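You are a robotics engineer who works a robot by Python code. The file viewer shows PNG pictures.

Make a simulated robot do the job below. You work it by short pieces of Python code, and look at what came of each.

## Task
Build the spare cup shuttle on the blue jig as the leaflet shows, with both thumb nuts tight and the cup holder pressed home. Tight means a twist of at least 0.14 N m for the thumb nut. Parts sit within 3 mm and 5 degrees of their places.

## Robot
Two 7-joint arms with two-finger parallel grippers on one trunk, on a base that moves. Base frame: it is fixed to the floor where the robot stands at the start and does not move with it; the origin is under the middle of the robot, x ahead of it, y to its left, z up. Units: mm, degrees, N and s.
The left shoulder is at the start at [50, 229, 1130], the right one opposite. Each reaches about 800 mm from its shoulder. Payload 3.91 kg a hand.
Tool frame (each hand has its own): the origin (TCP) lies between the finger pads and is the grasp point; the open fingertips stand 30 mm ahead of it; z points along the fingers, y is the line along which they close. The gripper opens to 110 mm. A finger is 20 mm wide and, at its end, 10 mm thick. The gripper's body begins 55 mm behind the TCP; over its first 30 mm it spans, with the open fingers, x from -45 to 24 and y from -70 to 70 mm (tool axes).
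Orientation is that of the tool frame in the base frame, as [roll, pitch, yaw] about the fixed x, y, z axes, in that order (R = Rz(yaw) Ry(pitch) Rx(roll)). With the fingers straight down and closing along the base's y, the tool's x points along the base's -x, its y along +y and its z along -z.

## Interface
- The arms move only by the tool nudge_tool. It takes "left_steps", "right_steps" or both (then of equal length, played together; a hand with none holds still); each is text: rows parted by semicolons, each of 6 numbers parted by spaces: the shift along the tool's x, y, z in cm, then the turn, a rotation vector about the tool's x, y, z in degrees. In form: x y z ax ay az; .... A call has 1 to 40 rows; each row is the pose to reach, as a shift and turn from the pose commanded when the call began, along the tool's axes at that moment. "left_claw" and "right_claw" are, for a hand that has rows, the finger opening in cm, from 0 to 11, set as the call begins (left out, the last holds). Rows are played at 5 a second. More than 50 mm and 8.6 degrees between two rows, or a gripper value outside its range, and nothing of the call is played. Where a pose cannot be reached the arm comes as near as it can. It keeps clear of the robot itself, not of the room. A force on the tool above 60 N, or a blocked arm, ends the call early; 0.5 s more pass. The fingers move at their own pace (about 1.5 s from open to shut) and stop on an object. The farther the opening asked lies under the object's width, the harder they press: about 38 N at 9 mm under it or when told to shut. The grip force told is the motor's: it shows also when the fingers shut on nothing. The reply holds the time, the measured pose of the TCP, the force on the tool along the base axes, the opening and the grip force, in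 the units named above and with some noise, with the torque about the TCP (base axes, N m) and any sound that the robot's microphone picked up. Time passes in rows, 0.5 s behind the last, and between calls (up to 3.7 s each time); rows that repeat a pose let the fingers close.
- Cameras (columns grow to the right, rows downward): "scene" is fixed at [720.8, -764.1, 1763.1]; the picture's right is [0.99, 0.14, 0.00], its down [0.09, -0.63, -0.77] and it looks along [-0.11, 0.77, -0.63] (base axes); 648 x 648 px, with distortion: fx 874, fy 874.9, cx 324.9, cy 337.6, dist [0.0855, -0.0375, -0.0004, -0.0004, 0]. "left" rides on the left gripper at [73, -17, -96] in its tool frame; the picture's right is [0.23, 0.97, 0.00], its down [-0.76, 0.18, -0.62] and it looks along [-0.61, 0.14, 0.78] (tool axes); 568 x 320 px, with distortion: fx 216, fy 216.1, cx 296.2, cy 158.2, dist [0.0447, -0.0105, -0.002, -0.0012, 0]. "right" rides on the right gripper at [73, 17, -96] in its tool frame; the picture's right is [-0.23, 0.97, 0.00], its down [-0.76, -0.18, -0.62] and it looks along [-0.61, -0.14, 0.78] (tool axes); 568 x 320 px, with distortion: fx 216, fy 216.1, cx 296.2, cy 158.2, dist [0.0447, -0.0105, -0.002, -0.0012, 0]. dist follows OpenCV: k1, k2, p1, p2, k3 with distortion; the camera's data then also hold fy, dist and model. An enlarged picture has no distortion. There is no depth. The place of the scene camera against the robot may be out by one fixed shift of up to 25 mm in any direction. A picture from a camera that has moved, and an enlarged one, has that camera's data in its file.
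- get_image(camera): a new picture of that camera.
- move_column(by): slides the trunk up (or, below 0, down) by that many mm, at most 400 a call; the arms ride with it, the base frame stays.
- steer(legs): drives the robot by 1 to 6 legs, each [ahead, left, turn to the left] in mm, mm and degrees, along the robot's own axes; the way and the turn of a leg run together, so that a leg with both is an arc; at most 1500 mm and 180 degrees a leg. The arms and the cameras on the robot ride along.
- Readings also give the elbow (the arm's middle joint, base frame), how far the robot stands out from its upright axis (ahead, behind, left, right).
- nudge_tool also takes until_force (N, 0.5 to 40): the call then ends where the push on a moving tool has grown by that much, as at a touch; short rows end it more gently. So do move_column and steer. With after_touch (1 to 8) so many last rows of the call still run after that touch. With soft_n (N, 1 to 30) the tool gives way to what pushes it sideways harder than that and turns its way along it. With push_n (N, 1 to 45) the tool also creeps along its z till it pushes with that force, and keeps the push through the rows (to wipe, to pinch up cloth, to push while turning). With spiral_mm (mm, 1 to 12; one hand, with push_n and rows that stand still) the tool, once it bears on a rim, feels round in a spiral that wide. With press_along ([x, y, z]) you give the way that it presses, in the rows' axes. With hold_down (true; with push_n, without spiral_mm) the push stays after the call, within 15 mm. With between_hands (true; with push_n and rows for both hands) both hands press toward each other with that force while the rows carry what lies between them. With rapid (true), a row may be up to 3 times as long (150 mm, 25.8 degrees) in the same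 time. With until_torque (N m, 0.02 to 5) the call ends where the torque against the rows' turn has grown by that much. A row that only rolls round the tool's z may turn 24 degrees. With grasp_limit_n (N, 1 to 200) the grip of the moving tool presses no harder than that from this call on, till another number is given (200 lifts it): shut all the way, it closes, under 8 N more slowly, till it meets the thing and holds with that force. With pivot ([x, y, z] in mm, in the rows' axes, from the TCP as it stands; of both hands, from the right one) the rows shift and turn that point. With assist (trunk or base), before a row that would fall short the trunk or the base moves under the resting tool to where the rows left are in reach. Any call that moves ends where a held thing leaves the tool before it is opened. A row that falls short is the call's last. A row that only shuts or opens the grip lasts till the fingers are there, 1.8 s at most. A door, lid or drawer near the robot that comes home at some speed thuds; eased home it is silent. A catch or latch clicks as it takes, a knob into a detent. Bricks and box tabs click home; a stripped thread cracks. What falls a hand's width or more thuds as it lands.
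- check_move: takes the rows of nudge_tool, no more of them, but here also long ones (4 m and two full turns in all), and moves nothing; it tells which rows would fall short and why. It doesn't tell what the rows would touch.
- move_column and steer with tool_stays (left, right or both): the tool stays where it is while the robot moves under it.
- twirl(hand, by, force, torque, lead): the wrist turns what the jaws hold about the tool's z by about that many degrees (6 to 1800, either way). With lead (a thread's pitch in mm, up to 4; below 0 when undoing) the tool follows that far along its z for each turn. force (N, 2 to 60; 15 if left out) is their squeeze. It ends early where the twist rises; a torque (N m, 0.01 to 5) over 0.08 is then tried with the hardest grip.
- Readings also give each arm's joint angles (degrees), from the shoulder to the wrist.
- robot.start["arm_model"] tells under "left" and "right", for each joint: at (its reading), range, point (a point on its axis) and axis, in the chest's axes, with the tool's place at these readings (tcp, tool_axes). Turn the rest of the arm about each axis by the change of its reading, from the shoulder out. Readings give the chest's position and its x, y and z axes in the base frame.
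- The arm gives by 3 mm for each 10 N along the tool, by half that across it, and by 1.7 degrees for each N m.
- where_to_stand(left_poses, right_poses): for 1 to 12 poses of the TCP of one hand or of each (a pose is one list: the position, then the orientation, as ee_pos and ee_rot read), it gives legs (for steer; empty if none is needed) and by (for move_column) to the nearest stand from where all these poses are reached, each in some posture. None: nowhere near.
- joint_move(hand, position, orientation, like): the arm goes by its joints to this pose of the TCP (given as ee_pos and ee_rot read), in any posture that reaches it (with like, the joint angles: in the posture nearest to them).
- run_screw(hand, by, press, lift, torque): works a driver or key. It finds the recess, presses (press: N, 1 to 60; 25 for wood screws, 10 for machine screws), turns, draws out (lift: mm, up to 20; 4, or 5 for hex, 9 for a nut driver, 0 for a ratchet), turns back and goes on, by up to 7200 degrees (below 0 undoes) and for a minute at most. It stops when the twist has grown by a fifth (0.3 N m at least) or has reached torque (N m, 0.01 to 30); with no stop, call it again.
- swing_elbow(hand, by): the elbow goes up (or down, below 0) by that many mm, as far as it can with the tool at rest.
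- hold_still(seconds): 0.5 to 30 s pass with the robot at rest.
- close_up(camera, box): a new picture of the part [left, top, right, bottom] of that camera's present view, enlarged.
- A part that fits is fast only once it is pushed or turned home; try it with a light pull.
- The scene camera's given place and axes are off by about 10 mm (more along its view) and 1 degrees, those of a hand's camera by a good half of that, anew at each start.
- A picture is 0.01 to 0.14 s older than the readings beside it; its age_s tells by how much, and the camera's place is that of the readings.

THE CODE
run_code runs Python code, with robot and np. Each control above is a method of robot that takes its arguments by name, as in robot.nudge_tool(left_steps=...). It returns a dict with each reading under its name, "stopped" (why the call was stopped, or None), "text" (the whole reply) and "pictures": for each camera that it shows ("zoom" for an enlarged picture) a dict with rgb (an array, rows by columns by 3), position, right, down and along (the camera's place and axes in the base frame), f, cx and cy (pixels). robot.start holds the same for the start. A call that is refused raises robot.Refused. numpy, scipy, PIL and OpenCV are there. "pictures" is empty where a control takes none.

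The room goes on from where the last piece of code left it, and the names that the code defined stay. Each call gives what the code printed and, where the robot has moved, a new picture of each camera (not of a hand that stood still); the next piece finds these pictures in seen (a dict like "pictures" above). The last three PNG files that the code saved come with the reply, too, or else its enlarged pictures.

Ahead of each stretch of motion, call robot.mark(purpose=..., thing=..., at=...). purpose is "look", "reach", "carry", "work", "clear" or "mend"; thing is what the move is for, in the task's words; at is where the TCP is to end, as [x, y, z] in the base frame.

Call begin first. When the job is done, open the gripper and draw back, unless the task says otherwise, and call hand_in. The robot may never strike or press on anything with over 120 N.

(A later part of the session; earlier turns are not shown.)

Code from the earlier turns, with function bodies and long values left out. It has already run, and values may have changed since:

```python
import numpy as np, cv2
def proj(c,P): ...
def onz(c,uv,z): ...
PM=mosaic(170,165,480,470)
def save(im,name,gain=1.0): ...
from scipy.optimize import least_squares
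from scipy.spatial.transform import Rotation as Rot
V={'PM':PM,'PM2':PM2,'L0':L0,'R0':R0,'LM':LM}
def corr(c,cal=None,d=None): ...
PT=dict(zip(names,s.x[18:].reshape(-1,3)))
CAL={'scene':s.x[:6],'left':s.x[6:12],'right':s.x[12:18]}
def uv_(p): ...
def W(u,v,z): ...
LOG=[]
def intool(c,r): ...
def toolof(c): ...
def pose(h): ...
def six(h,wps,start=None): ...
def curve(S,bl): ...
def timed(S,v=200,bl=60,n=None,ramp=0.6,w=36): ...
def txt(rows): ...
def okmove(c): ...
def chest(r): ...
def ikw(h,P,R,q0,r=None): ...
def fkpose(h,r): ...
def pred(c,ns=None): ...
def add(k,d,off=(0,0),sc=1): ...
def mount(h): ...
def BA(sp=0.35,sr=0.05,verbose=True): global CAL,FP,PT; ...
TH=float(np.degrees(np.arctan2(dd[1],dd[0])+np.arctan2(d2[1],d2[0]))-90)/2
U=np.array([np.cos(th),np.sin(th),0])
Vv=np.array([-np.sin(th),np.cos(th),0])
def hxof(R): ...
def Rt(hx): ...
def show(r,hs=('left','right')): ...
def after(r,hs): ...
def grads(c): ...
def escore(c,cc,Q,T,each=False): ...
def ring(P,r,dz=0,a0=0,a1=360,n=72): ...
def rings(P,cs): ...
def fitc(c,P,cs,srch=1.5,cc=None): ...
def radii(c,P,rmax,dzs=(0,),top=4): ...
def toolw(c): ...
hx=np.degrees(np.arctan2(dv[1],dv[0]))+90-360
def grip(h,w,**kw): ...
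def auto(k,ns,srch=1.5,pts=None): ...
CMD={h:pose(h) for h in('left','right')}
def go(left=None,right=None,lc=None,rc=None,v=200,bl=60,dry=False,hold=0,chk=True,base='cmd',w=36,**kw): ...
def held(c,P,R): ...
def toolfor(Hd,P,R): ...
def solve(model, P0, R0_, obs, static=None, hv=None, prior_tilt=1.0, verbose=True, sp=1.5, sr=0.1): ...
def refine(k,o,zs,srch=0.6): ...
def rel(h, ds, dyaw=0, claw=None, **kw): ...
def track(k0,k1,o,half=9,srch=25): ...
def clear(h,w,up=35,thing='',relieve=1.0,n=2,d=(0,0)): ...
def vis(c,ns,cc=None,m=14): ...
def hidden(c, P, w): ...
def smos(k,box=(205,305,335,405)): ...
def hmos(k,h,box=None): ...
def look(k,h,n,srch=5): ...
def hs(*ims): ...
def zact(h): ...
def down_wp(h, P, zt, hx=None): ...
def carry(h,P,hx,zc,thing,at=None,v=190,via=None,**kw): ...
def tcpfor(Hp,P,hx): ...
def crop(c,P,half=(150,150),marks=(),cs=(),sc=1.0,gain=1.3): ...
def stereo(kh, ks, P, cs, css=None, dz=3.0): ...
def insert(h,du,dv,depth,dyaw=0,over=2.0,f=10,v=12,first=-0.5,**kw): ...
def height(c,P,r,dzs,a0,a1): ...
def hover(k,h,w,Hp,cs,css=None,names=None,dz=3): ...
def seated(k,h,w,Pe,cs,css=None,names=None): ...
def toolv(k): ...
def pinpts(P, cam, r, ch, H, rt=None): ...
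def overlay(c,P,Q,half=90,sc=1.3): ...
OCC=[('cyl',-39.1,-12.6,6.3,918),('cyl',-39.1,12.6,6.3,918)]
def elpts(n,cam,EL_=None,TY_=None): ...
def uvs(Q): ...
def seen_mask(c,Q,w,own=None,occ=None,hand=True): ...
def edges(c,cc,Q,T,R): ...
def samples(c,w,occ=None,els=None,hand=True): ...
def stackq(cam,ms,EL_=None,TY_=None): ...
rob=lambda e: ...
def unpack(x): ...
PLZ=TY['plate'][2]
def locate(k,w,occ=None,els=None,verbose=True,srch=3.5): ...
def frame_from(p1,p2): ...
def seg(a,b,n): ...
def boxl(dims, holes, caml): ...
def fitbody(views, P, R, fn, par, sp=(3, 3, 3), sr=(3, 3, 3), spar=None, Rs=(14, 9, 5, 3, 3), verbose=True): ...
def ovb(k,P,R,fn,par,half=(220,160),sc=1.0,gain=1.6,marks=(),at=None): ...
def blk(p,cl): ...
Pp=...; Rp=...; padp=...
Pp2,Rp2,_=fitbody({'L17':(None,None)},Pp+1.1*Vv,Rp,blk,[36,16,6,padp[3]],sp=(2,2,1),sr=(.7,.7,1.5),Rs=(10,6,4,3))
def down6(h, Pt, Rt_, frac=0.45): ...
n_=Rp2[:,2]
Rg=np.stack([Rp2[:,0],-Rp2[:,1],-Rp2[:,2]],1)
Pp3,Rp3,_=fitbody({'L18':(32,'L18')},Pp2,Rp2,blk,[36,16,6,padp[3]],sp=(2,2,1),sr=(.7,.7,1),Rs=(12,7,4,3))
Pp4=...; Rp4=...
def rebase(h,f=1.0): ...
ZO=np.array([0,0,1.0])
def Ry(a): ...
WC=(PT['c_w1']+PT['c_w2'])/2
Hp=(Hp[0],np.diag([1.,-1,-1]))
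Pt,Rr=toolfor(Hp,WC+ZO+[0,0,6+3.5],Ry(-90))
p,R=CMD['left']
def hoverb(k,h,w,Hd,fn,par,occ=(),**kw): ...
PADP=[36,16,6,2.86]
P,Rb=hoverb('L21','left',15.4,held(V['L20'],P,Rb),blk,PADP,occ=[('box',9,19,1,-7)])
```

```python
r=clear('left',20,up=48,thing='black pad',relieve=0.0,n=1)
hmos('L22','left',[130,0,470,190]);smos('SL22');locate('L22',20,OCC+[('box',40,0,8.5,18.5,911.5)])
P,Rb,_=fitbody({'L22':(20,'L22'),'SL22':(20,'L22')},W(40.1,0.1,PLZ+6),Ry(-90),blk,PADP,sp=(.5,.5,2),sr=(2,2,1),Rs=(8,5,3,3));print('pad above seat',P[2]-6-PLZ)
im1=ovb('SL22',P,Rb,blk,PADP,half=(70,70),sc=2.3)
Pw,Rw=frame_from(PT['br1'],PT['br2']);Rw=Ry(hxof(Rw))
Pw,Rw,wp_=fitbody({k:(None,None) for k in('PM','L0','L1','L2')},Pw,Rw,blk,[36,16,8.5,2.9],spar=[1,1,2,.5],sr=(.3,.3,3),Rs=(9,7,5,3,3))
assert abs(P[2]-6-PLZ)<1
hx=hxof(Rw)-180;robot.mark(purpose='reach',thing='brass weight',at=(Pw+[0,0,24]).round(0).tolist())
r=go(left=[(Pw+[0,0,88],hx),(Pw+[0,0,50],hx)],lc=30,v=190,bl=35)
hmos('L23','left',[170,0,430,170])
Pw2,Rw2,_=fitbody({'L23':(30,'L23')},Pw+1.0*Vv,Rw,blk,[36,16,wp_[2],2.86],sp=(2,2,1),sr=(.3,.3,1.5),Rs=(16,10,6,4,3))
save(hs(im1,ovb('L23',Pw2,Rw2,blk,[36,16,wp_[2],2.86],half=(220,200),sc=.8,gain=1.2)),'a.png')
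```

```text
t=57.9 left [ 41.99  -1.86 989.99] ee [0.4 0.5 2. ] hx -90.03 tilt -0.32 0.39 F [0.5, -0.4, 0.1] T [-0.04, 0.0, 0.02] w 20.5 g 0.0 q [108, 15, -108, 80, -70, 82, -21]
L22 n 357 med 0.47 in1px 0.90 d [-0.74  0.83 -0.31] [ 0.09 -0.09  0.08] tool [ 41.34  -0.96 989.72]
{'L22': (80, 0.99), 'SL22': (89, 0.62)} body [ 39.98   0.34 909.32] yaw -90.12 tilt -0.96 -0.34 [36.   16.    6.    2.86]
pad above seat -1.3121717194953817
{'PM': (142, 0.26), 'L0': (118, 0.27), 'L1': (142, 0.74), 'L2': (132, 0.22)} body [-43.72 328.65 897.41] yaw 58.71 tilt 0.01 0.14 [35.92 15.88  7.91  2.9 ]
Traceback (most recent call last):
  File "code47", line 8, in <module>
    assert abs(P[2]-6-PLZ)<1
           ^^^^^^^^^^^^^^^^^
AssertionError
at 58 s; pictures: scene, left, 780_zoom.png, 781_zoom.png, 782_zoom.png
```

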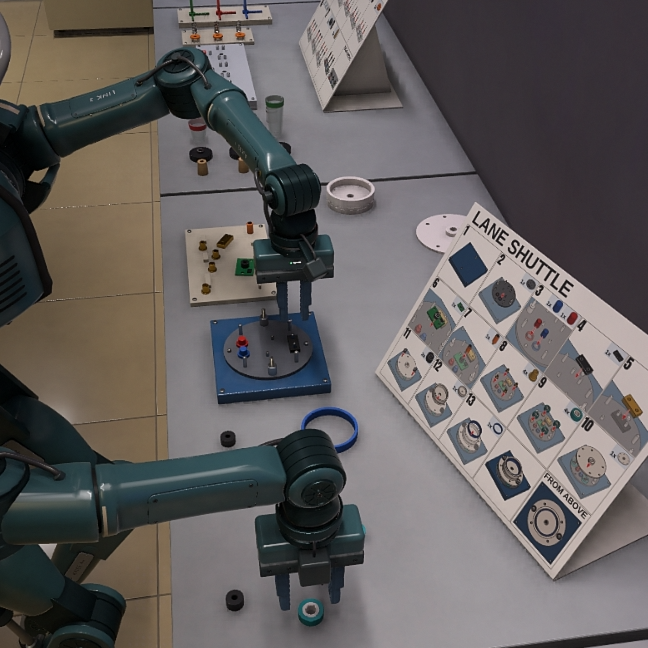

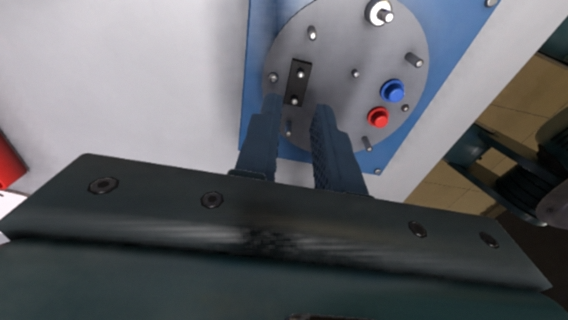

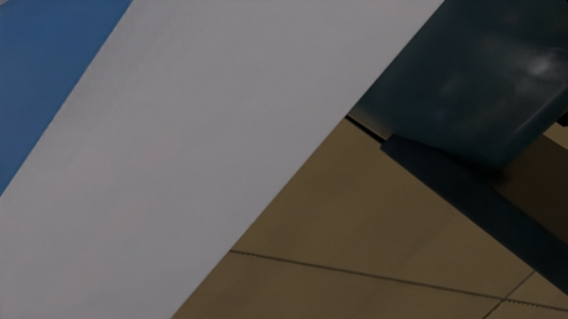

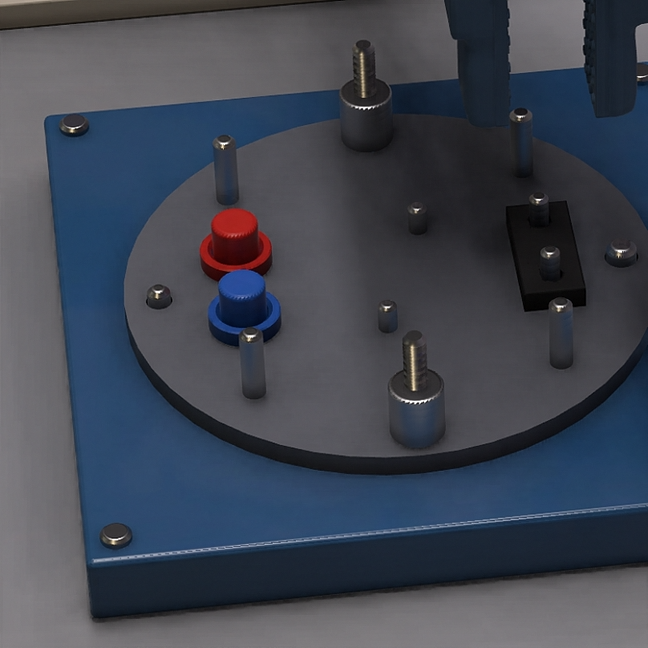

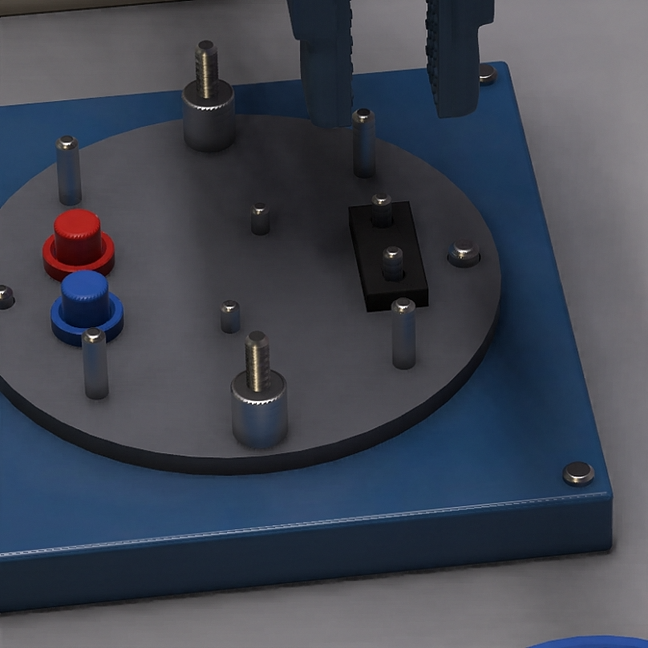

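```python
def sreg(k,w=0,hv=None,occ=None,els=None):
    c=V[k];c.pop('d',None)
    def setd(x):
        Rz=Rot.from_euler('z',x[2],degrees=True);cp=corr(c,CAL)['position'];cen=W(0,0,905)
        return np.r_[cen+Rz.apply(cp-cen)-cp+x[0]*U+x[1]*Vv,0,0,x[2]]
    x=np.zeros(3)
    for R_ in(6,4,3,2.5):
        c['d']=setd(x);cam,ms=samples(c,w,occ,els,hand=V[hv] if hv else False);Q,T=stackq(cam,ms);E,N,wt=edges(c,corr(c),Q,T,R_)
        f=lambda x:((proj(corr(c,CAL,setd(x)),Q)-E)*N).sum(1)
        x=least_squares(lambda x:np.r_[x/[2,2,.5],wt*rob(f(x))],x).x
    c['d']=setd(x);e=np.abs(f(x))[wt>.3];print(k,'scene shift',x,'n',len(e),'med %.2f'%np.median(e))
OCC.append(('box',40,0,8.5,18.5,911.5))
for k,w,hv in(('S9',110,'L9'),('SL14',11,'L14'),('SL20',15,'L20'),('SL22',20,'L22')): sreg(k,w,hv)
P,Rb,_=fitbody({'L22':(20,'L22'),'SL22':(20,'L22')},W(40.1,0.1,PLZ+6),Ry(-90),blk,PADP,sp=(.5,.5,2),sr=(2,2,1),Rs=(8,5,3,3));print('pad above seat',P[2]-6-PLZ)
im1=ovb('SL22',P,Rb,blk,PADP,half=(70,70),sc=2.3)
hx=hxof(Rw)-180;robot.mark(purpose='reach',thing='brass weight',at=(Pw+[0,0,24]).round(0).tolist())
r=go(left=[(Pw+[0,0,88],hx),(Pw+[0,0,52],hx)],lc=30,v=190,bl=35)
hmos('L23','left',[170,0,430,170]);WP=[36,16,8,2.86]
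Pw2,Rw2,_=fitbody({'L23':(30,'L23')},Pw+1.0*Vv,Rw,blk,WP,sp=(2,2,1),sr=(.3,.3,1.5),Rs=(16,10,6,4,3))
save(hs(im1,ovb('L23',Pw2,Rw2,blk,WP,half=(220,200),sc=.8,gain=1.2)),'a.png')
```

```text
S9 scene shift [ 0.04  0.57 -0.1 ] n 487 med 0.27
SL14 scene shift [ 0.07  0.57 -0.09] n 494 med 0.29
SL20 scene shift [-0.1   0.64 -0.09] n 462 med 0.50
SL22 scene shift [-0.36  0.9   0.12] n 495 med 0.48
{'L22': (86, 0.26), 'SL22': (90, 0.26)} body [ 40.27   0.03 910.31] yaw -89.61 tilt 1.03 -0.04 [36.   16.    6.    2.86]
pad above seat -0.32626590810593825
t=60.9 left [-42.29 327.56 947.55] ee [-1.1  0.6 -0.1] hx -121.27 tilt -0.33 0.15 F [0.3, -0.2, -0.3] T [-0.01, -0.01, 0.0] w 30.8 g 0.1 q [116, 78, -117, 118, -86, 86, -74]
   err [ 1.43 -1.09 -1.86] yaw 0.02
{'L23': (69, 0.67)} body [-43.81 329.62 896.14] yaw 58.85 tilt 0.00 0.08 [36.   16.    8.    2.86]
at 61 s; pictures: scene, left, a.png
```

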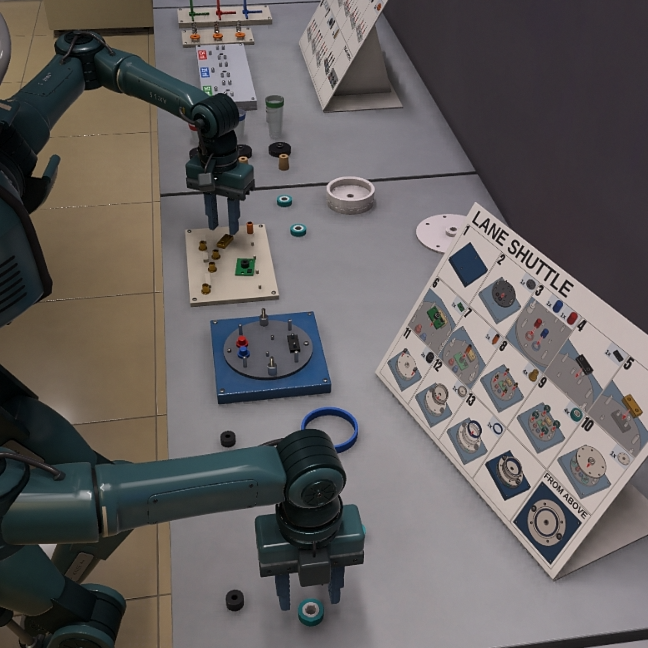

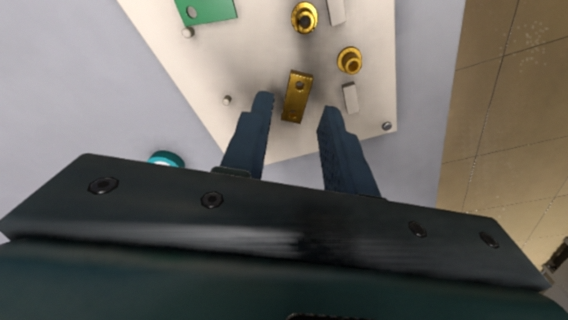

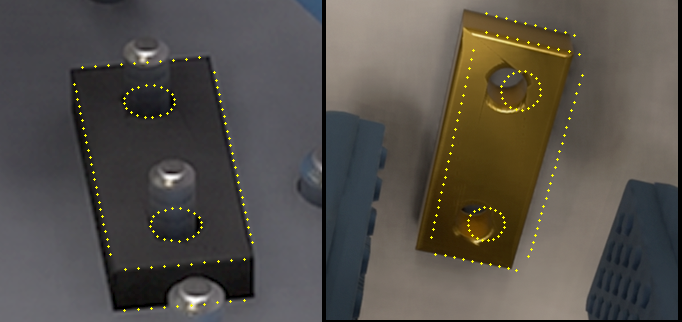

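```python
def coarse(k,P,R,fn,par,w=0,srch=5,hv=None):
    c=V[k];cc=corr(c);Q,T=fn(np.array(par,float),R.T@(cc['position']-P));Q=P+Q@R.T;T=T@R.T;m=seen_mask(c,Q,w,occ=[],hand=V[hv] if hv else False);Q=Q[m];T=T[m]
    g=np.arange(-srch,srch+.01,0.2);D=np.array([a*U+b*Vv for a in g for b in g])
    s=escore(c,cc,(Q[None]+D[:,None]).reshape(-1,3),np.tile(T,(len(D),1)),True).reshape(len(D),-1).mean(1);return P+D[s.argmax()]
Pw2,Rw2,_=fitbody({'L23':(30,'L23')},coarse('L23',Pw,Rw,blk,WP,30,hv='L23'),Rw,blk,WP,sp=(2,2,1),sr=(.3,.3,1.5),Rs=(5,4,3))
for k,w,hv in(('SL14',11,'L14'),('SL22',20,'L22'),('L22',20,'L22')):
    c=V[k];cam,ms=samples(c,w,hand=V[hv]);out={}
    for n,m in ms.items():
        Q,T=stackq(cam,{n:m});E,N,wt=edges(c,corr(c),Q,T,3);e=((proj(corr(c),Q)-E)*N).sum(1);out[n]=(round(float(np.median(e)),1),round(float(np.median(np.abs(e))),1))
    print(k,out)
save(ovb('L23',Pw2,Rw2,blk,WP,half=(160,200),sc=.8,gain=1.2),'a.png')
```

```text
{'L23': (115, 0.25)} body [-42.04 328.48 896.1 ] yaw 58.71 tilt -0.10 -0.00 [36.   16.    8.    2.86]
SL14 {'c_A': (0.2, 0.5), 'c_B': (0.1, 0.4), 'c_C': (-0.2, 0.3), 'c_D': (0.0, 0.2), 'c_w1': (0.0, 0.3), 'c_w2': (-0.2, 0.3), 'c_p1': (0.0, 0.2), 'c_p2': (0.0, 0.3), 'c_sL': (-0.2, 0.5), 'c_sR': (0.0, 0.7), 'c_red': (0.0, 0.5), 'c_blue': (0.0, 0.5), 'soL': (0.3, 0.8), 'soR': (0.3, 0.5), 'plate': (-0.2, 0.3)}
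SL22 {'c_A': (0.1, 0.5), 'c_B': (0.0, 0.3), 'c_C': (0.0, 0.3), 'c_D': (-0.1, 0.3), 'c_w1': (0.0, 0.3), 'c_w2': (0.5, 0.7), 'c_p1': (0.0, 0.3), 'c_p2': (0.2, 0.3), 'c_sL': (-0.2, 0.8), 'c_sR': (0.1, 0.7), 'c_red': (0.0, 0.5), 'c_blue': (0.0, 0.5), 'soL': (0.0, 0.6), 'soR': (0.2, 0.5), 'plate': (-0.3, 0.3)}
L22 {'c_A': (-0.2, 0.5), 'c_B': (-0.2, 0.3), 'c_C': (0.0, 0.3), 'c_D': (-0.2, 0.3), 'c_w1': (0.5, 0.5), 'c_w2': (0.7, 0.7), 'c_p1': (-0.2, 0.3), 'c_sR': (-0.6, 1.8), 'c_red': (-0.5, 0.5), 'c_blue': (-0.2, 0.5), 'soR': (1.0, 1.5), 'plate': (0.2, 0.3)}
at 61 s; pictures: a.png
```

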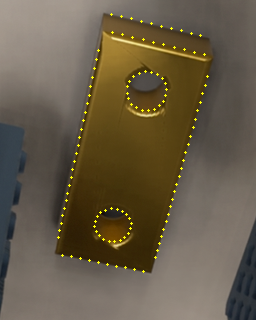

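```python
def hoverb(k,h,w,Hd,fn,par,occ=(),els=None,**kw):
    hmos(k,h,[130,0,470,190]);smos('S'+k);p,R=toolof(V[k]);P0=uv_(p+R@Hd[0])
    oc=OCC+[(o[0],P0[0],P0[1],*o[1:-2],P0[2]+o[-2],P0[2]+o[-1]) for o in occ]
    locate(k,w,oc,els);sreg('S'+k,w,k,oc,els);p,R=toolw(V[k]);Rb=R@Hd[1]
    P0=coarse(k,p+R@Hd[0],Rb,fn,par,w,srch=1.6,hv=k)
    P,Rb,_=fitbody({k:(w,k),'S'+k:(w,k)},P0,Rb,fn,par,**dict(dict(sp=(1,1,.8),sr=(.7,.7,1),Rs=(6,4,3,3)),**kw))
    print('in hand',held(V[k],P,Rb)[0],'tool-cmd',toolv(k)-uv_(CMD[h][0]));return P,Rb
def inhand(k,h,w,Hd,fn,par,srch=2.5,sr=(.7,.7,1)):
    hmos(k,h,[190,30,410,170]);p,R=toolof(V[k]);Rb=R@Hd[1]
    P,Rb,_=fitbody({k:(w,k)},coarse(k,p+R@Hd[0],Rb,fn,par,w,srch,k),Rb,fn,par,sp=(1.5,1.5,.7),sr=sr,Rs=(6,4,3),verbose=False);H=held(V[k],P,Rb)
    print(k,'in hand',H[0],np.degrees(Rot.from_matrix(H[1]@Hd[1].T).as_rotvec()));return H
FL=np.diag([1.,-1,-1])
r=go(left=down6('left',Pw2+[0,0,24],Rt(hxof(Rw2)-180)),v=60,bl=8)
r=grip('left',9);assert 14.5<r['left_width']<16.5
Hw=inhand('L24','left',15.4,(np.array([0,0,24.]),FL),blk,WP)
Pt,Rr=toolfor((Hw[0],FL),WC+ZO+[0,0,8+4],Ry(-90))
r=carry('left',Pt+0.7*U-1.0*Vv,Rr,992,'brass weight',at=Pt-[0,0,12])
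P,Rb=hoverb('L25','left',15.4,Hw,blk,WP,occ=[('box',9,19,1,-9)]);print('offset',uv_(WC)-uv_(P))
save(hs(ovb('L25',P,Rb,blk,WP,half=(160,230),sc=.8,marks=[PT['c_w1']],gain=1.2),ovb('SL25',P,Rb,blk,WP,half=(70,85),sc=2.2,marks=[PT['c_D']],at=P-[0,0,8])),'a.png')
```

```text
t=62.3 left [-44.35 331.4  923.24] ee [ 0.5 -2.5  1.7] hx -121.18 tilt 0.06 0.18 F [-0.8, -0.1, -0.1] T [-0.02, 0.0, 0.0] w 30.8 g 0.1 q [113, 79, -118, 119, -89, 82, -74]
   err [-0.88  1.82  1.28] yaw 0.13
t=63.1 left [-44.51 331.21 923.22] ee [ 0.5 -2.6  1.7] hx -121.18 tilt 0.05 0.16 F [1.3, 0.0, 0.3] T [-0.02, 0.01, -0.01] w 15.5 g 24.7 q [113, 79, -118, 119, -89, 82, -74]
L24 in hand [ 1.08 -0.35 23.83] [-0.05  0.5  -0.24]
t=66.4 left [ 38.53   1.5  954.89] ee [ 1.1 -0.6 -0.3] hx -90.31 tilt -0.10 0.36 F [-1.2, 0.0, 1.2] T [0.0, 0.01, -0.01] w 15.5 g 24.6 q [105, 16, -110, 82, -73, 78, -20]
   err [-1.89  1.31 -0.48] yaw -0.31
L25 n 283 med 0.49 in1px 0.82 d [ 0.63 -0.09 -1.35] [0.06 0.02 0.14] tool [ 39.01   1.46 953.61]
SL25 scene shift [-0.37  0.9   0.14] n 436 med 0.48
{'L25': (54, 0.31), 'SL25': (73, 1.05)} body [ 39.21   1.48 927.05] yaw -90.04 tilt -0.01 0.52 [36.   16.    8.    2.86]
in hand [ 0.18 -0.25 26.56] tool-cmd [-1.41  1.27 -1.76]
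offset [ 0.86 -1.37 -8.51]
at 66 s; pictures: scene, left, a.png
```

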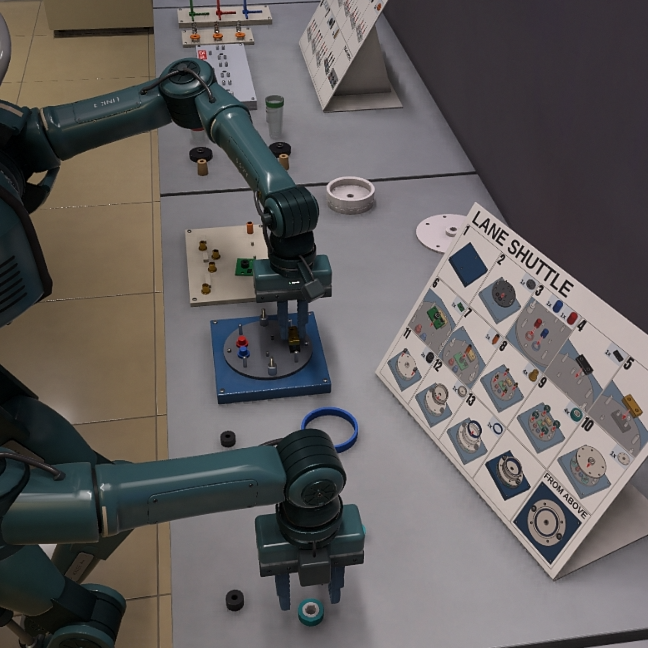

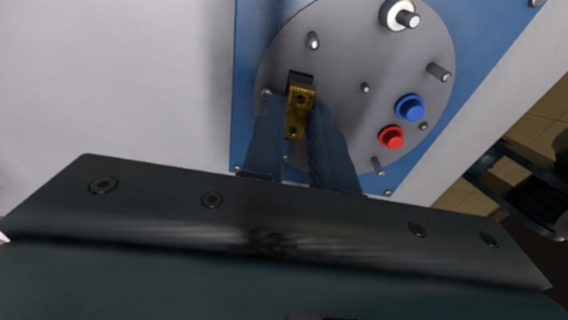

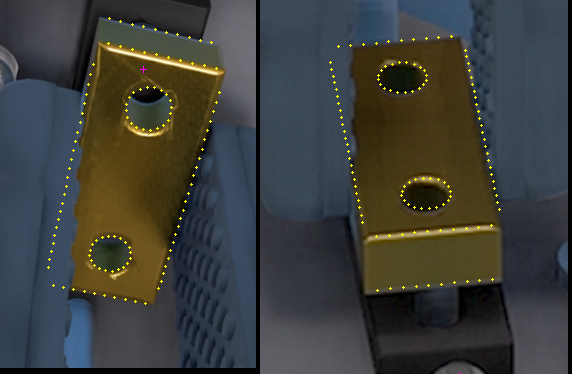

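```python
r=insert('left',0.7,-0.7,9.3,first=0.0,over=2)
P,Rb=hoverb('L26','left',15.4,(np.array([0.27,-0.3,25.2]),FL),blk,WP,occ=[('box',9,19,1,-9)]);print('offset',uv_(WC)-uv_(P),'above seat',P[2]-14-PLZ)
save(hs(ovb('L26',P,Rb,blk,WP,half=(160,230),sc=.7,gain=1.2),ovb('SL26',P,Rb,blk,WP,half=(70,75),sc=2.1,at=P-[0,0,6])),'a.png')
```

```text
STOPPED: stopped in row 6 (left hand): the force on the tool changed by as much as was asked; the commanded pose now lies on the row's line, as far along as the tool got
stopped in row 6 (left hand): the force on the tool changed by as much as was asked; the commanded pose now lies on the row's line, as far along as the tool got
t=68.1 left [ 40.71   2.61 953.47] ee [-0.1 -2.6  0.8] hx -90.33 tilt -0.20 0.40 F [-0.7, -0.4, 0.4] T [-0.03, 0.01, -0.04] w 15.4 g 25.1 q [105, 16, -109, 81, -73, 78, -20]
   err [-0.41  3.12  9.4 ] yaw -0.33
L26 n 288 med 0.44 in1px 0.79 d [-0.75 -1.22  0.06] [ 0.04 -0.03  0.12] tool [ 39.89   1.4  953.55]
SL26 scene shift [-0.37  0.89  0.14] n 432 med 0.49
{'L26': (52, 0.28), 'SL26': (73, 0.48)} body [ 40.     1.68 926.39] yaw -90.22 tilt 0.21 -0.21 [36.   16.    8.    2.86]
in hand [-0.07 -0.18 27.17] tool-cmd [-0.82 -1.21  0.09]
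offset [ 0.07 -1.57 -7.85] above seat 7.756203762470818
at 68 s; pictures: scene, a.png
```

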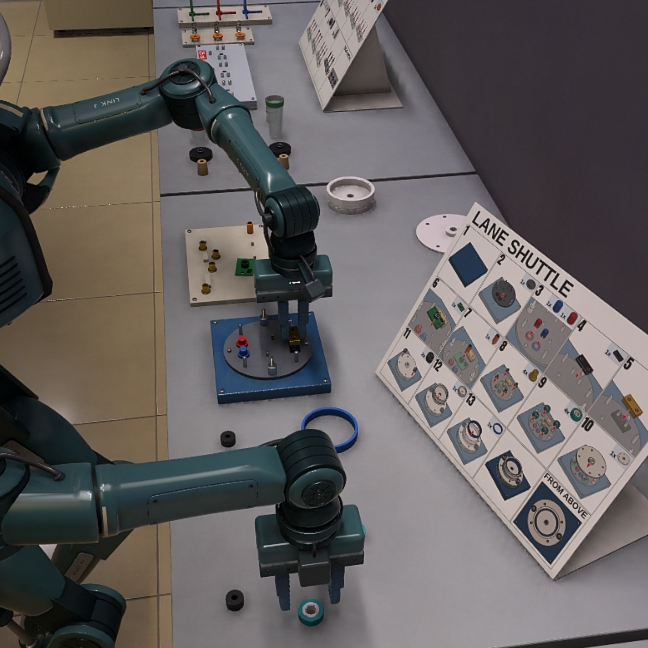

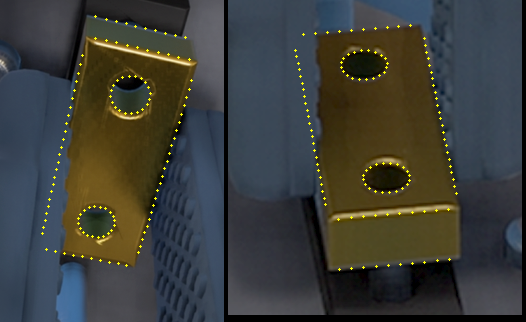

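```python
robot.mark(purpose='mend',thing='brass weight',at=W(40,0,946).round(0).tolist())
r=insert('left',0.05,-1.6,7.8,first=0.7,over=2.5,f=16,v=9)
P,Rb=hoverb('L27','left',15.4,(np.array([-0.07,-0.2,27.1]),FL),blk,WP,occ=[('box',9,19,1,-9)]);print('offset',uv_(WC)-uv_(P),'above seat',P[2]-14-PLZ)
save(hs(ovb('L27',P,Rb,blk,WP,half=(160,230),sc=.7,gain=1.2),ovb('SL27',P,Rb,blk,WP,half=(70,75),sc=2.1,at=P-[0,0,6])),'a.png')
```

```text
STOPPED: stopped in row 9 (left hand): the force on the tool changed by as much as was asked; the commanded pose now lies on the row's line, as far along as the tool got
stopped in row 9 (left hand): the force on the tool changed by as much as was asked; the commanded pose now lies on the row's line, as far along as the tool got
t=70.5 left [ 41.53  -1.61 950.5 ] ee [-0.6 -1.3  1.4] hx -90.20 tilt -0.31 0.63 F [-1.8, 2.1, 0.4] T [0.06, 0.03, 0.01] w 15.5 g 24.3 q [104, 15, -109, 81, -73, 78, -20]
   err [ 0.76 -2.62  7.33] yaw 0.13
L27 n 290 med 0.50 in1px 0.84 d [-1.1   0.78  0.82] [ 0.04 -0.02  0.06] tool [ 40.4   -0.79 951.36]
SL27 scene shift [-0.63  0.93  0.18] n 434 med 0.49
{'L27': (52, 0.26), 'SL27': (73, 0.5)} body [ 40.47  -0.3  924.54] yaw -90.25 tilt 0.25 -0.32 [36.   16.    8.    2.86]
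in hand [-0.18 -0.2  26.83] tool-cmd [-1.13  0.82  0.86]
offset [-0.4   0.41 -6.  ] above seat 5.902522844028454
at 71 s; pictures: scene, a.png
```

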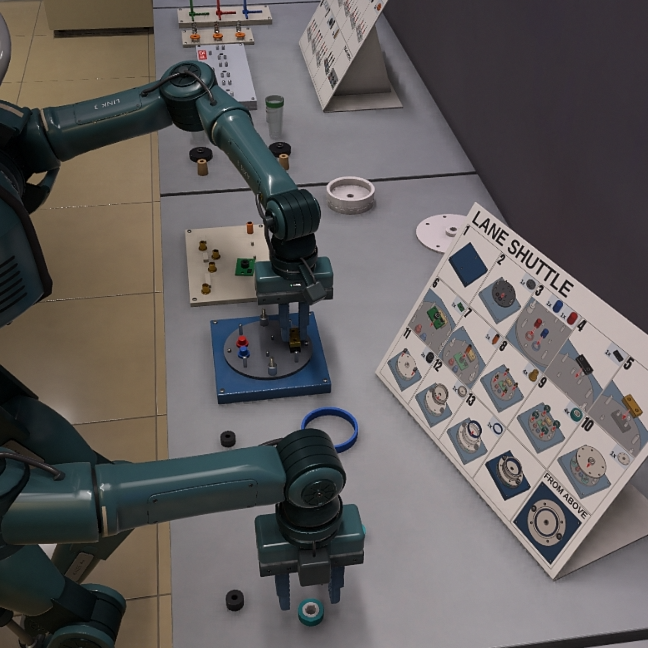

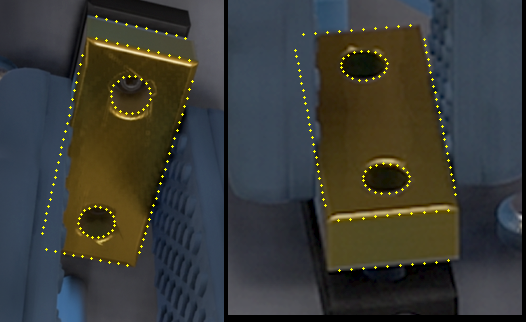

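```python
r=insert('left',-0.4,0.6,5.9,first=-0.2,over=2.5,f=16,v=9)
P,Rb=hoverb('L28','left',15.4,(np.array([-0.15,-0.2,26.9]),FL),blk,WP,occ=[('box',9,19,1,-9)]);print('offset',uv_(WC)-uv_(P),'above seat',P[2]-14-PLZ)
save(hs(ovb('L28',P,Rb,blk,WP,half=(160,230),sc=.7,gain=1.2),ovb('SL28',P,Rb,blk,WP,half=(70,75),sc=2.1,at=P-[0,0,6])),'a.png')
```

```text
t=72.4 left [ 40.29   0.07 945.43] ee [ 0.9 -1.3  1.3] hx -90.23 tilt -0.16 0.53 F [-1.8, 3.3, 5.3] T [0.09, 0.06, -0.01] w 15.4 g 24.8 q [104, 15, -110, 81, -74, 78, -20]
   err [-0.83  1.08  3.32] yaw -0.02
L28 n 290 med 0.50 in1px 0.81 d [-0.1  -0.78 -0.31] [ 0.03 -0.05  0.06] tool [ 40.22  -0.71 945.11]
SL28 scene shift [-0.63  0.94  0.19] n 422 med 0.49
{'L28': (53, 0.28), 'SL28': (72, 0.28)} body [ 40.31  -0.22 918.21] yaw -90.11 tilt 0.23 -0.05 [36.   16.    8.    2.86]
in hand [-0.24 -0.14 26.9 ] tool-cmd [-0.9   0.3   3.01]
offset [-0.25  0.33  0.32] above seat -0.4199597746795689
at 72 s; pictures: scene, left, a.png
```

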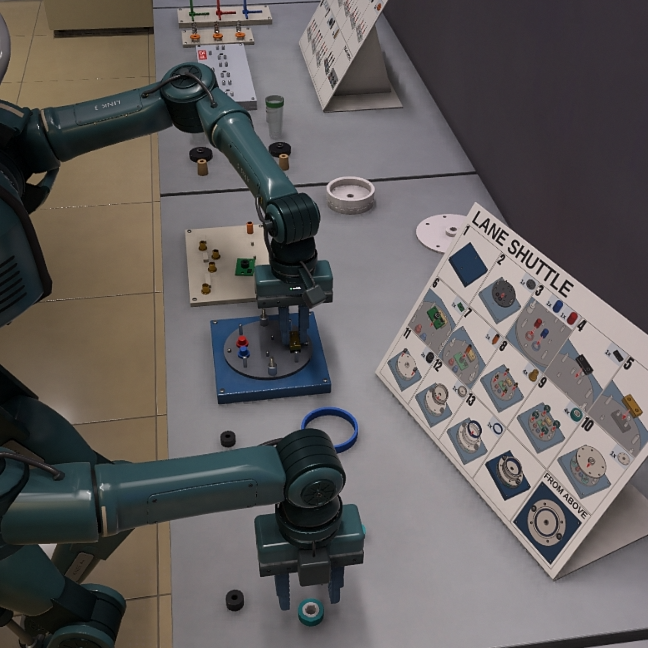

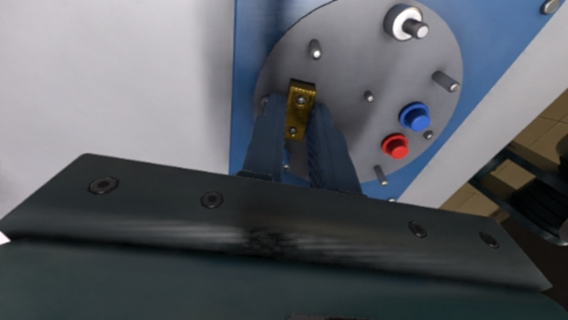

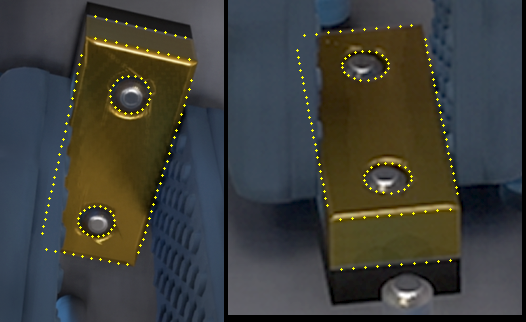

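```python
r=clear('left',21,up=42,thing='brass weight',relieve=2.0)
OCC[-1]=('box',40,0,8.5,18.5,919)
cP=corr(PM);Rb0=Ry(-9.6);S0=PT['sock']
for uv,z in [((404,561),891.9),((511,563),891.9),((500,659),891.9),((391,657),891.9),((465,624),894.5),((492,644),894.5)]: print((Rb0.T@(onz(cP,uv,z)[0]-S0)).round(1),end=' ')
print('pegs',[uv_(onz(cP,uv,897)[0]).round(1) for uv in((523,630),(508,545),(493,464))])
def circl(x,y,r_,z,n=24,a0=0,a1=360):
    t=np.radians(np.linspace(a0,a1,n,endpoint=False))[:,None];return np.c_[x+r_*np.cos(t),y+r_*np.sin(t),z+0*t],np.c_[-np.sin(t),np.cos(t),0*t]
def cyl(r_,z1,z0,cl,n=14,full=True,base=True):
    # outline of an upright cylinder in the body's frame
    a=np.degrees(np.arctan2(cl[1],cl[0]));b=np.degrees(np.arccos(min(1,r_/np.hypot(cl[0],cl[1]))))
    L=[circl(0,0,r_,z1,2*n) if full else circl(0,0,r_,z1,n,a+85,a+275)]
    if base: L.append(circl(0,0,r_,z0,n,a-70,a+70))
    for s_ in(-1,1):
        t=np.radians(a+s_*b);L.append(seg(np.array([r_*np.cos(t),r_*np.sin(t),z1]),np.array([r_*np.cos(t),r_*np.sin(t),z0]),5))
    return L
def cat(L): return np.vstack([l[0] for l in L]),np.vstack([l[1] for l in L])
def pcb(p,cl):
    # origin: middle of the socket's top; p: socket r, socket h, half width, half length, hole r, bore r
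    h=-p[1];C=[np.array(c,float) for c in((p[2],p[3],h),(-p[2],p[3],h),(-p[2],-p[3],h),(p[2],-p[3],h))]
    return cat([seg(C[i],C[(i+1)%4],20) for i in range(4)]+[circl(-2.95,-19,p[4],h),circl(9,19.1,p[4],h),circl(0,0,p[5],-0.7)]+cyl(p[0],-0.4,h,cl))
Pc,Rc_,PCP=fitbody({k:(None,None) for k in('PM','L0','L1','L17')},S0+[0,0,.4],Rb0,pcb,[7.5,10,15,25,2.9,3],spar=[1,1,2,2,.5,.5],sr=(.3,.3,2),Rs=(10,7,5,3,3))
Pc,Rc_,PCP=fitbody({k:(None,None) for k in('PM','L0')},Pc,Rc_,pcb,PCP,spar=[1,1,2,2,.5,.5],sr=(.3,.3,2),Rs=(5,3,3))
save(hs(ovb('PM',Pc,Rc_,pcb,PCP,half=(80,70),sc=2.4,at=Pc-[0,0,8]),ovb('L0',Pc,Rc_,pcb,PCP,half=(100,70),sc=2.4,at=Pc-[0,0,8])),'a.png')
```

```text
t=74.8 left [ 40.11  -2.58 986.67] ee [ 2.4 -1.4  0.5] hx -90.17 tilt -0.25 0.47 F [-0.1, -0.5, -0.6] T [0.01, -0.01, -0.02] w 21.3 g 0.1 q [107, 15, -107, 80, -71, 82, -21]
[-16.3  24.7  -9.5] [15.8 24.3 -9.5] [ 16.1 -25.4  -9.5] [-15.8 -25.1  -9.5] [  4.9 -11.6  -6.9] [ 13.6 -21.6  -6.9] pegs [array([  4.9, 223.5, 897. ]), array([  4.8, 268.3, 897. ]), array([  4.6, 312.9, 897. ])]
{'PM': (198, 0.37), 'L0': (203, 0.58), 'L1': (204, 0.58), 'L17': (95, 0.94)} body [-14.45 244.64 902.16] yaw -9.66 tilt -0.00 -0.03 [ 7.31 10.19 16.23 25.15  2.86  3.04]
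{'PM': (198, 0.28), 'L0': (204, 0.52)} body [-14.48 244.62 902.11] yaw -9.61 tilt -0.05 0.12 [ 7.35 10.12 16.15 25.3   2.88  2.94]
at 75 s; pictures: scene, left, a.png
```

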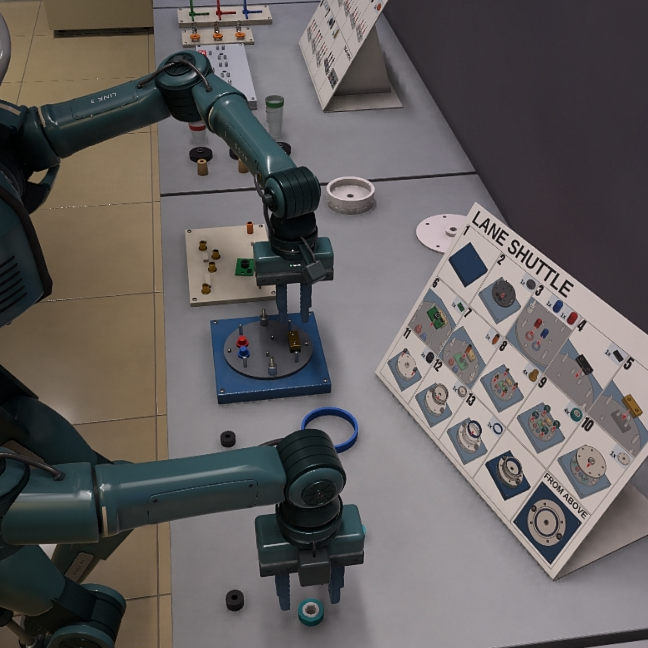

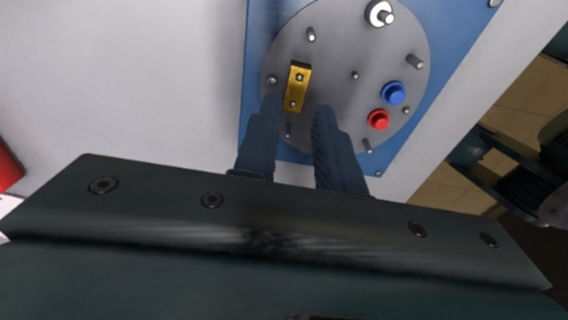

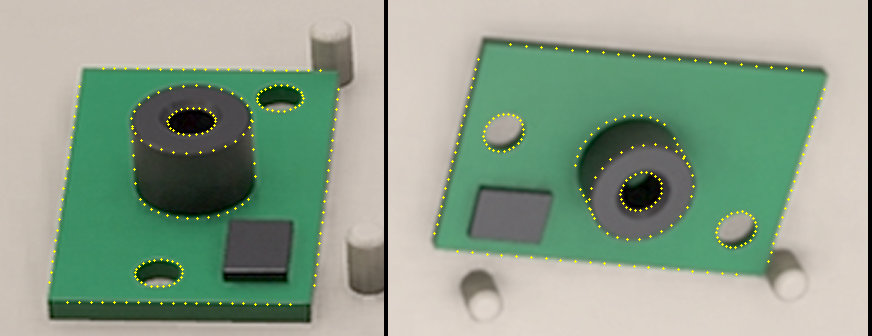

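```python
ZB={'left':(1.0,1.3),'right':(0.0,-0.8)}   # (how much lower things lie than the model says, mean of ee minus camera reading)
def zfix(h,c):
    r=[x for x in LOG if h+'_ee_pos' in x][-1];e=r[h+'_ee_pos'][2]-toolof(c)[0][2]
    c['d']=np.array([0,0,ZB[h][0]+0.5*(e-ZB[h][1]),0,0,0])
def approach(k,h,thing,P,Rb,fn,par,hx,opening,zin,zc=None,hov=20,v=190,srch=5,sr=(.1,.1,1.5),via=(),**kw):
    robot.mark(purpose='reach',thing=thing,at=(P+[0,0,zin]).round(0).tolist());zc=zc or CMD[h][0][2]
    r=go(**{h:list(via)+[(np.r_[P[:2],zc],hx),(P+[0,0,30+hov],hx)],h[0]+'c':opening},v=v,bl=35,**kw)
    hmos(k,h,[170,0,430,170]);zfix(h,V[k])
    P2,R2,_=fitbody({k:(opening,k)},coarse(k,P,Rb,fn,par,opening,srch,k),Rb,fn,par,sp=(2,2,.05),sr=sr,Rs=(6,4,3));print('vs model',uv_(P2)-uv_(P));return P2,R2
def descend(k,h,P,hx,zin,v=60):
    p,R=toolw(V[k]);pc,Rc=CMD[h];d=P+[0,0,zin]-p;R2=Rot.from_euler('z',hx-hxof(Rc),degrees=True).as_matrix()@Rc
    return go(**{h:[(pc+d*[1,1,.45],R2),(pc+d,R2)]},v=v,bl=8)
PCP=[7.4,10.1,16.1,25.1,2.87,2.95]
P2,R2=approach('L29','left','green board',Pc,Rc_,pcb,PCP,-99.6,26,23)
im=ovb('L29',P2,R2,pcb,PCP,half=(220,260),sc=.7,at=P2-[0,0,8])
r=descend('L29','left',P2,hxof(R2)-90,23)
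Rh=Rt(-90).T@Ry(0)
Hc=inhand('L30','left',26,(np.array([0,0,23.]),Rh),pcb,PCP)
save(hs(im,ovb('L30',toolof(V['L30'])[0]+toolof(V['L30'])[1]@Hc[0],toolof(V['L30'])[1]@Hc[1],pcb,PCP,half=(220,260),sc=.7,at=P2-[0,0,8])),'a.png')
```

```text
t=77.5 left [-14.68 242.63 951.14] ee [ 1.1 -1.   1.6] hx -99.34 tilt -0.21 -0.37 F [-0.2, 0.6, -0.4] T [-0.03, 0.01, -0.01] w 26.4 g 0.0 q [112, 61, -115, 114, -82, 81, -41]
   err [-0.2  -1.99 -0.97] yaw 0.26
{'L29': (172, 0.69)} body [-13.6  244.32 902.09] yaw -9.80 tilt -0.06 0.16 [ 7.4  10.1  16.1  25.1   2.87  2.95]
vs model [ 0.87 -0.3  -0.02]
t=78.8 left [-15.42 245.44 924.21] ee [ 2.5 -0.1  1.9] hx -99.24 tilt -0.27 -0.47 F [0.0, -0.5, 1.0] T [0.05, 0.0, -0.01] w 26.4 g 0.1 q [109, 62, -116, 114, -85, 78, -41]
   err [-2.02 -0.86 -0.72] yaw 0.56
L30 in hand [ 0.12 -0.89 24.03] [-0.33  0.21  0.35]
at 79 s; pictures: scene, left, a.png
```

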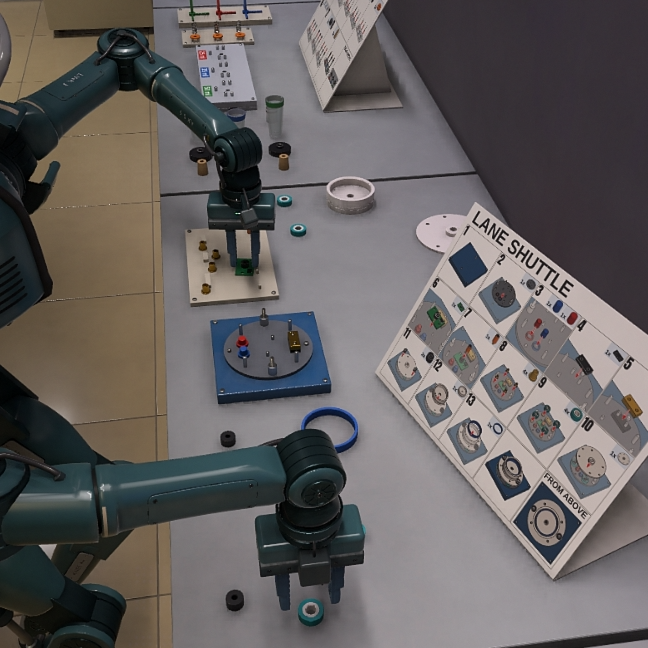

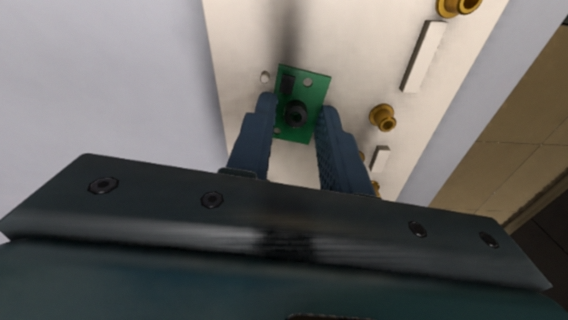

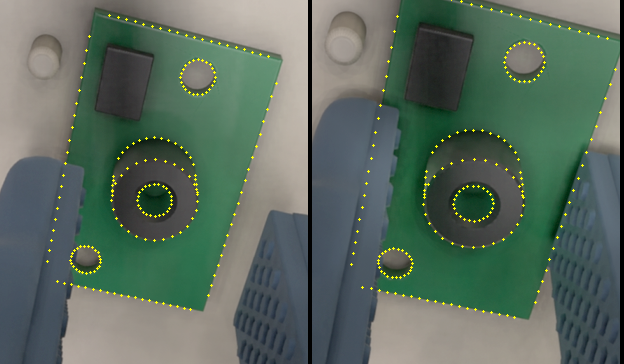

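```python
r=grip('left',8);assert 13.5<r['left_width']<15.5
Hc=inhand('L31','left',14.5,(Hc[0]*[1,0,1],Hc[1]),pcb,PCP)
SC0=W(0,0,PLZ)
Pt,Rr=toolfor((Hc[0],Rot.from_rotvec([0,0,Rot.from_matrix(Hc[1]@Rh.T).as_rotvec()[2]]).as_matrix()@Rh),W(0,0,912.4+13+6),Ry(0));p,R=CMD['left']
robot.mark(purpose='carry',thing='green board',at=(Pt-[0,0,14]).round(0).tolist())
Pt=Pt+0.8*U-1.0*Vv
r=go(left=[(p+[0,0,68]-2*U-2*Vv,R),(np.r_[Pt[:2],995],Rr),(Pt,Rr)],v=180,bl=25)
P,Rb=hoverb('L32','left',14.5,Hc,pcb,PCP,occ=[('box',17,26,-9,-14),('cyl',8,1,-11)])
def pcboff(P,Rb): return [(uv_(PT[n])-uv_(P+Rb@np.array(x))).round(2) for n,x in(('c_p1',(-2.95,-19,-13)),('c_p2',(9,19.1,-13)))]
print(pcboff(P,Rb))
save(hs(ovb('L32',P,Rb,pcb,PCP,half=(220,260),sc=.7,at=P-[0,0,8],marks=[PT['c_p1']]),ovb('SL32',P,Rb,pcb,PCP,half=(100,90),sc=2,at=P-[0,0,12])),'a.png')
```

```text
t=79.6 left [-13.59 244.94 925.93] ee [1.  0.3 0.3] hx -99.63 tilt 0.01 -0.44 F [0.3, -0.4, 0.3] T [-0.04, -0.02, -0.04] w 13.7 g 22.0 q [109, 62, -116, 114, -85, 78, -41]
L31 in hand [-0.16 -0.1  24.69] [-0.24 -0.57 -0.43]
t=82.6 left [  1.68  -3.18 958.77] ee [ 0.5 -2.8  1.2] hx -90.05 tilt 0.13 -0.31 F [0.1, 0.3, 0.0] T [0.01, 0.02, 0.0] w 13.7 g 22.0 q [106, 17, -108, 91, -74, 77, -13]
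   err [ 0.98 -2.01  2.69] yaw 0.04
L32 n 234 med 0.26 in1px 0.79 d [-0.61 -0.54 -0.9 ] [ 0.03 -0.01  0.16] tool [  0.92  -3.72 957.9 ]
SL32 scene shift [-0.6   0.97  0.15] n 377 med 0.28
{'L32': (107, 0.5), 'SL32': (115, 0.26)} body [  1.1   -3.79 933.65] yaw 0.22 tilt 0.28 0.08 [ 7.4  10.1  16.1  25.1   2.87  2.95]
in hand [-0.05 -0.12 24.25] tool-cmd [ 0.22 -2.56  1.81]
[array([-1.12,  3.82, -8.31]), array([-0.97,  3.78, -8.19])]
at 83 s; pictures: scene, left, a.png
```

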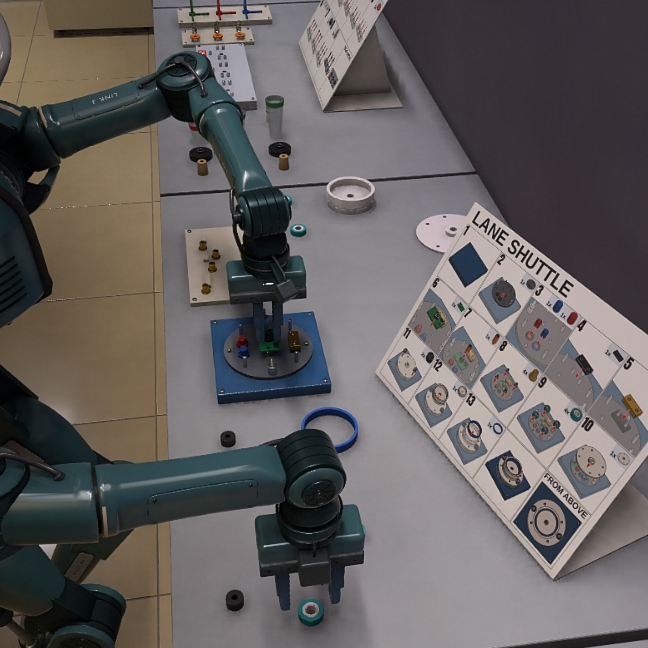

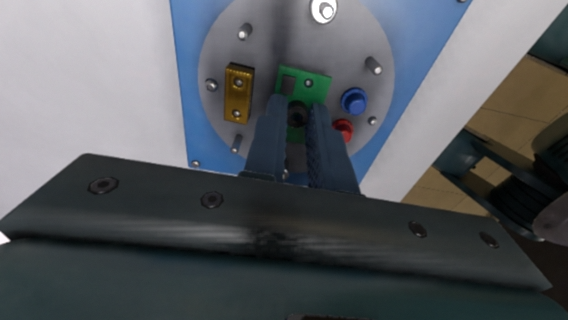

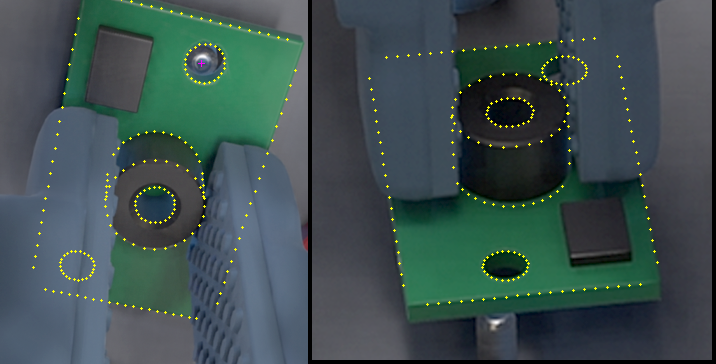

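```python
Hc=held(V['L32'],P,Rb)
r=rel('left',[(-1.05,3.8,-1.5),(-1.05,3.8,-6.6)],dyaw=-0.2,v=20,bl=1)
P,Rb=hoverb('L33','left',14.5,Hc,pcb,PCP,occ=[('box',17,26,-9,-14),('cyl',8,1,-11)]);o=pcboff(P,Rb);print(o);o=(o[0]+o[1])/2
save(hs(ovb('L33',P,Rb,pcb,PCP,half=(220,260),sc=.7,at=P-[0,0,8],marks=[PT['c_p1']]),ovb('SL33',P,Rb,pcb,PCP,half=(100,90),sc=2,at=P-[0,0,12])),'a.png')
```

```text
t=84.1 left [ -1.48   0.17 951.42] ee [2.7 2.1 0.9] hx -90.02 tilt 0.01 -0.30 F [-1.3, -0.1, -0.4] T [-0.02, -0.02, -0.01] w 13.7 g 21.9 q [106, 18, -109, 92, -75, 76, -12]
   err [-1.13 -2.47  1.93] yaw 0.27
L33 n 219 med 0.27 in1px 0.84 d [ 0.16  1.03 -0.7 ] [ 0.08 -0.07  0.15] tool [ -1.32   1.24 950.75]
SL33 scene shift [-0.6   0.94  0.16] n 374 med 0.49
{'L33': (105, 0.7), 'SL33': (112, 0.5)} body [ -1.     1.13 926.62] yaw 0.35 tilt 0.68 0.14 [ 7.4  10.1  16.1  25.1   2.87  2.95]
in hand [-0.   -0.28 24.13] tool-cmd [-0.98 -1.4   1.26]
[array([ 1.03, -1.08, -1.31]), array([ 1.27, -1.14, -1.08])]
at 84 s; pictures: scene, left, a.png
```

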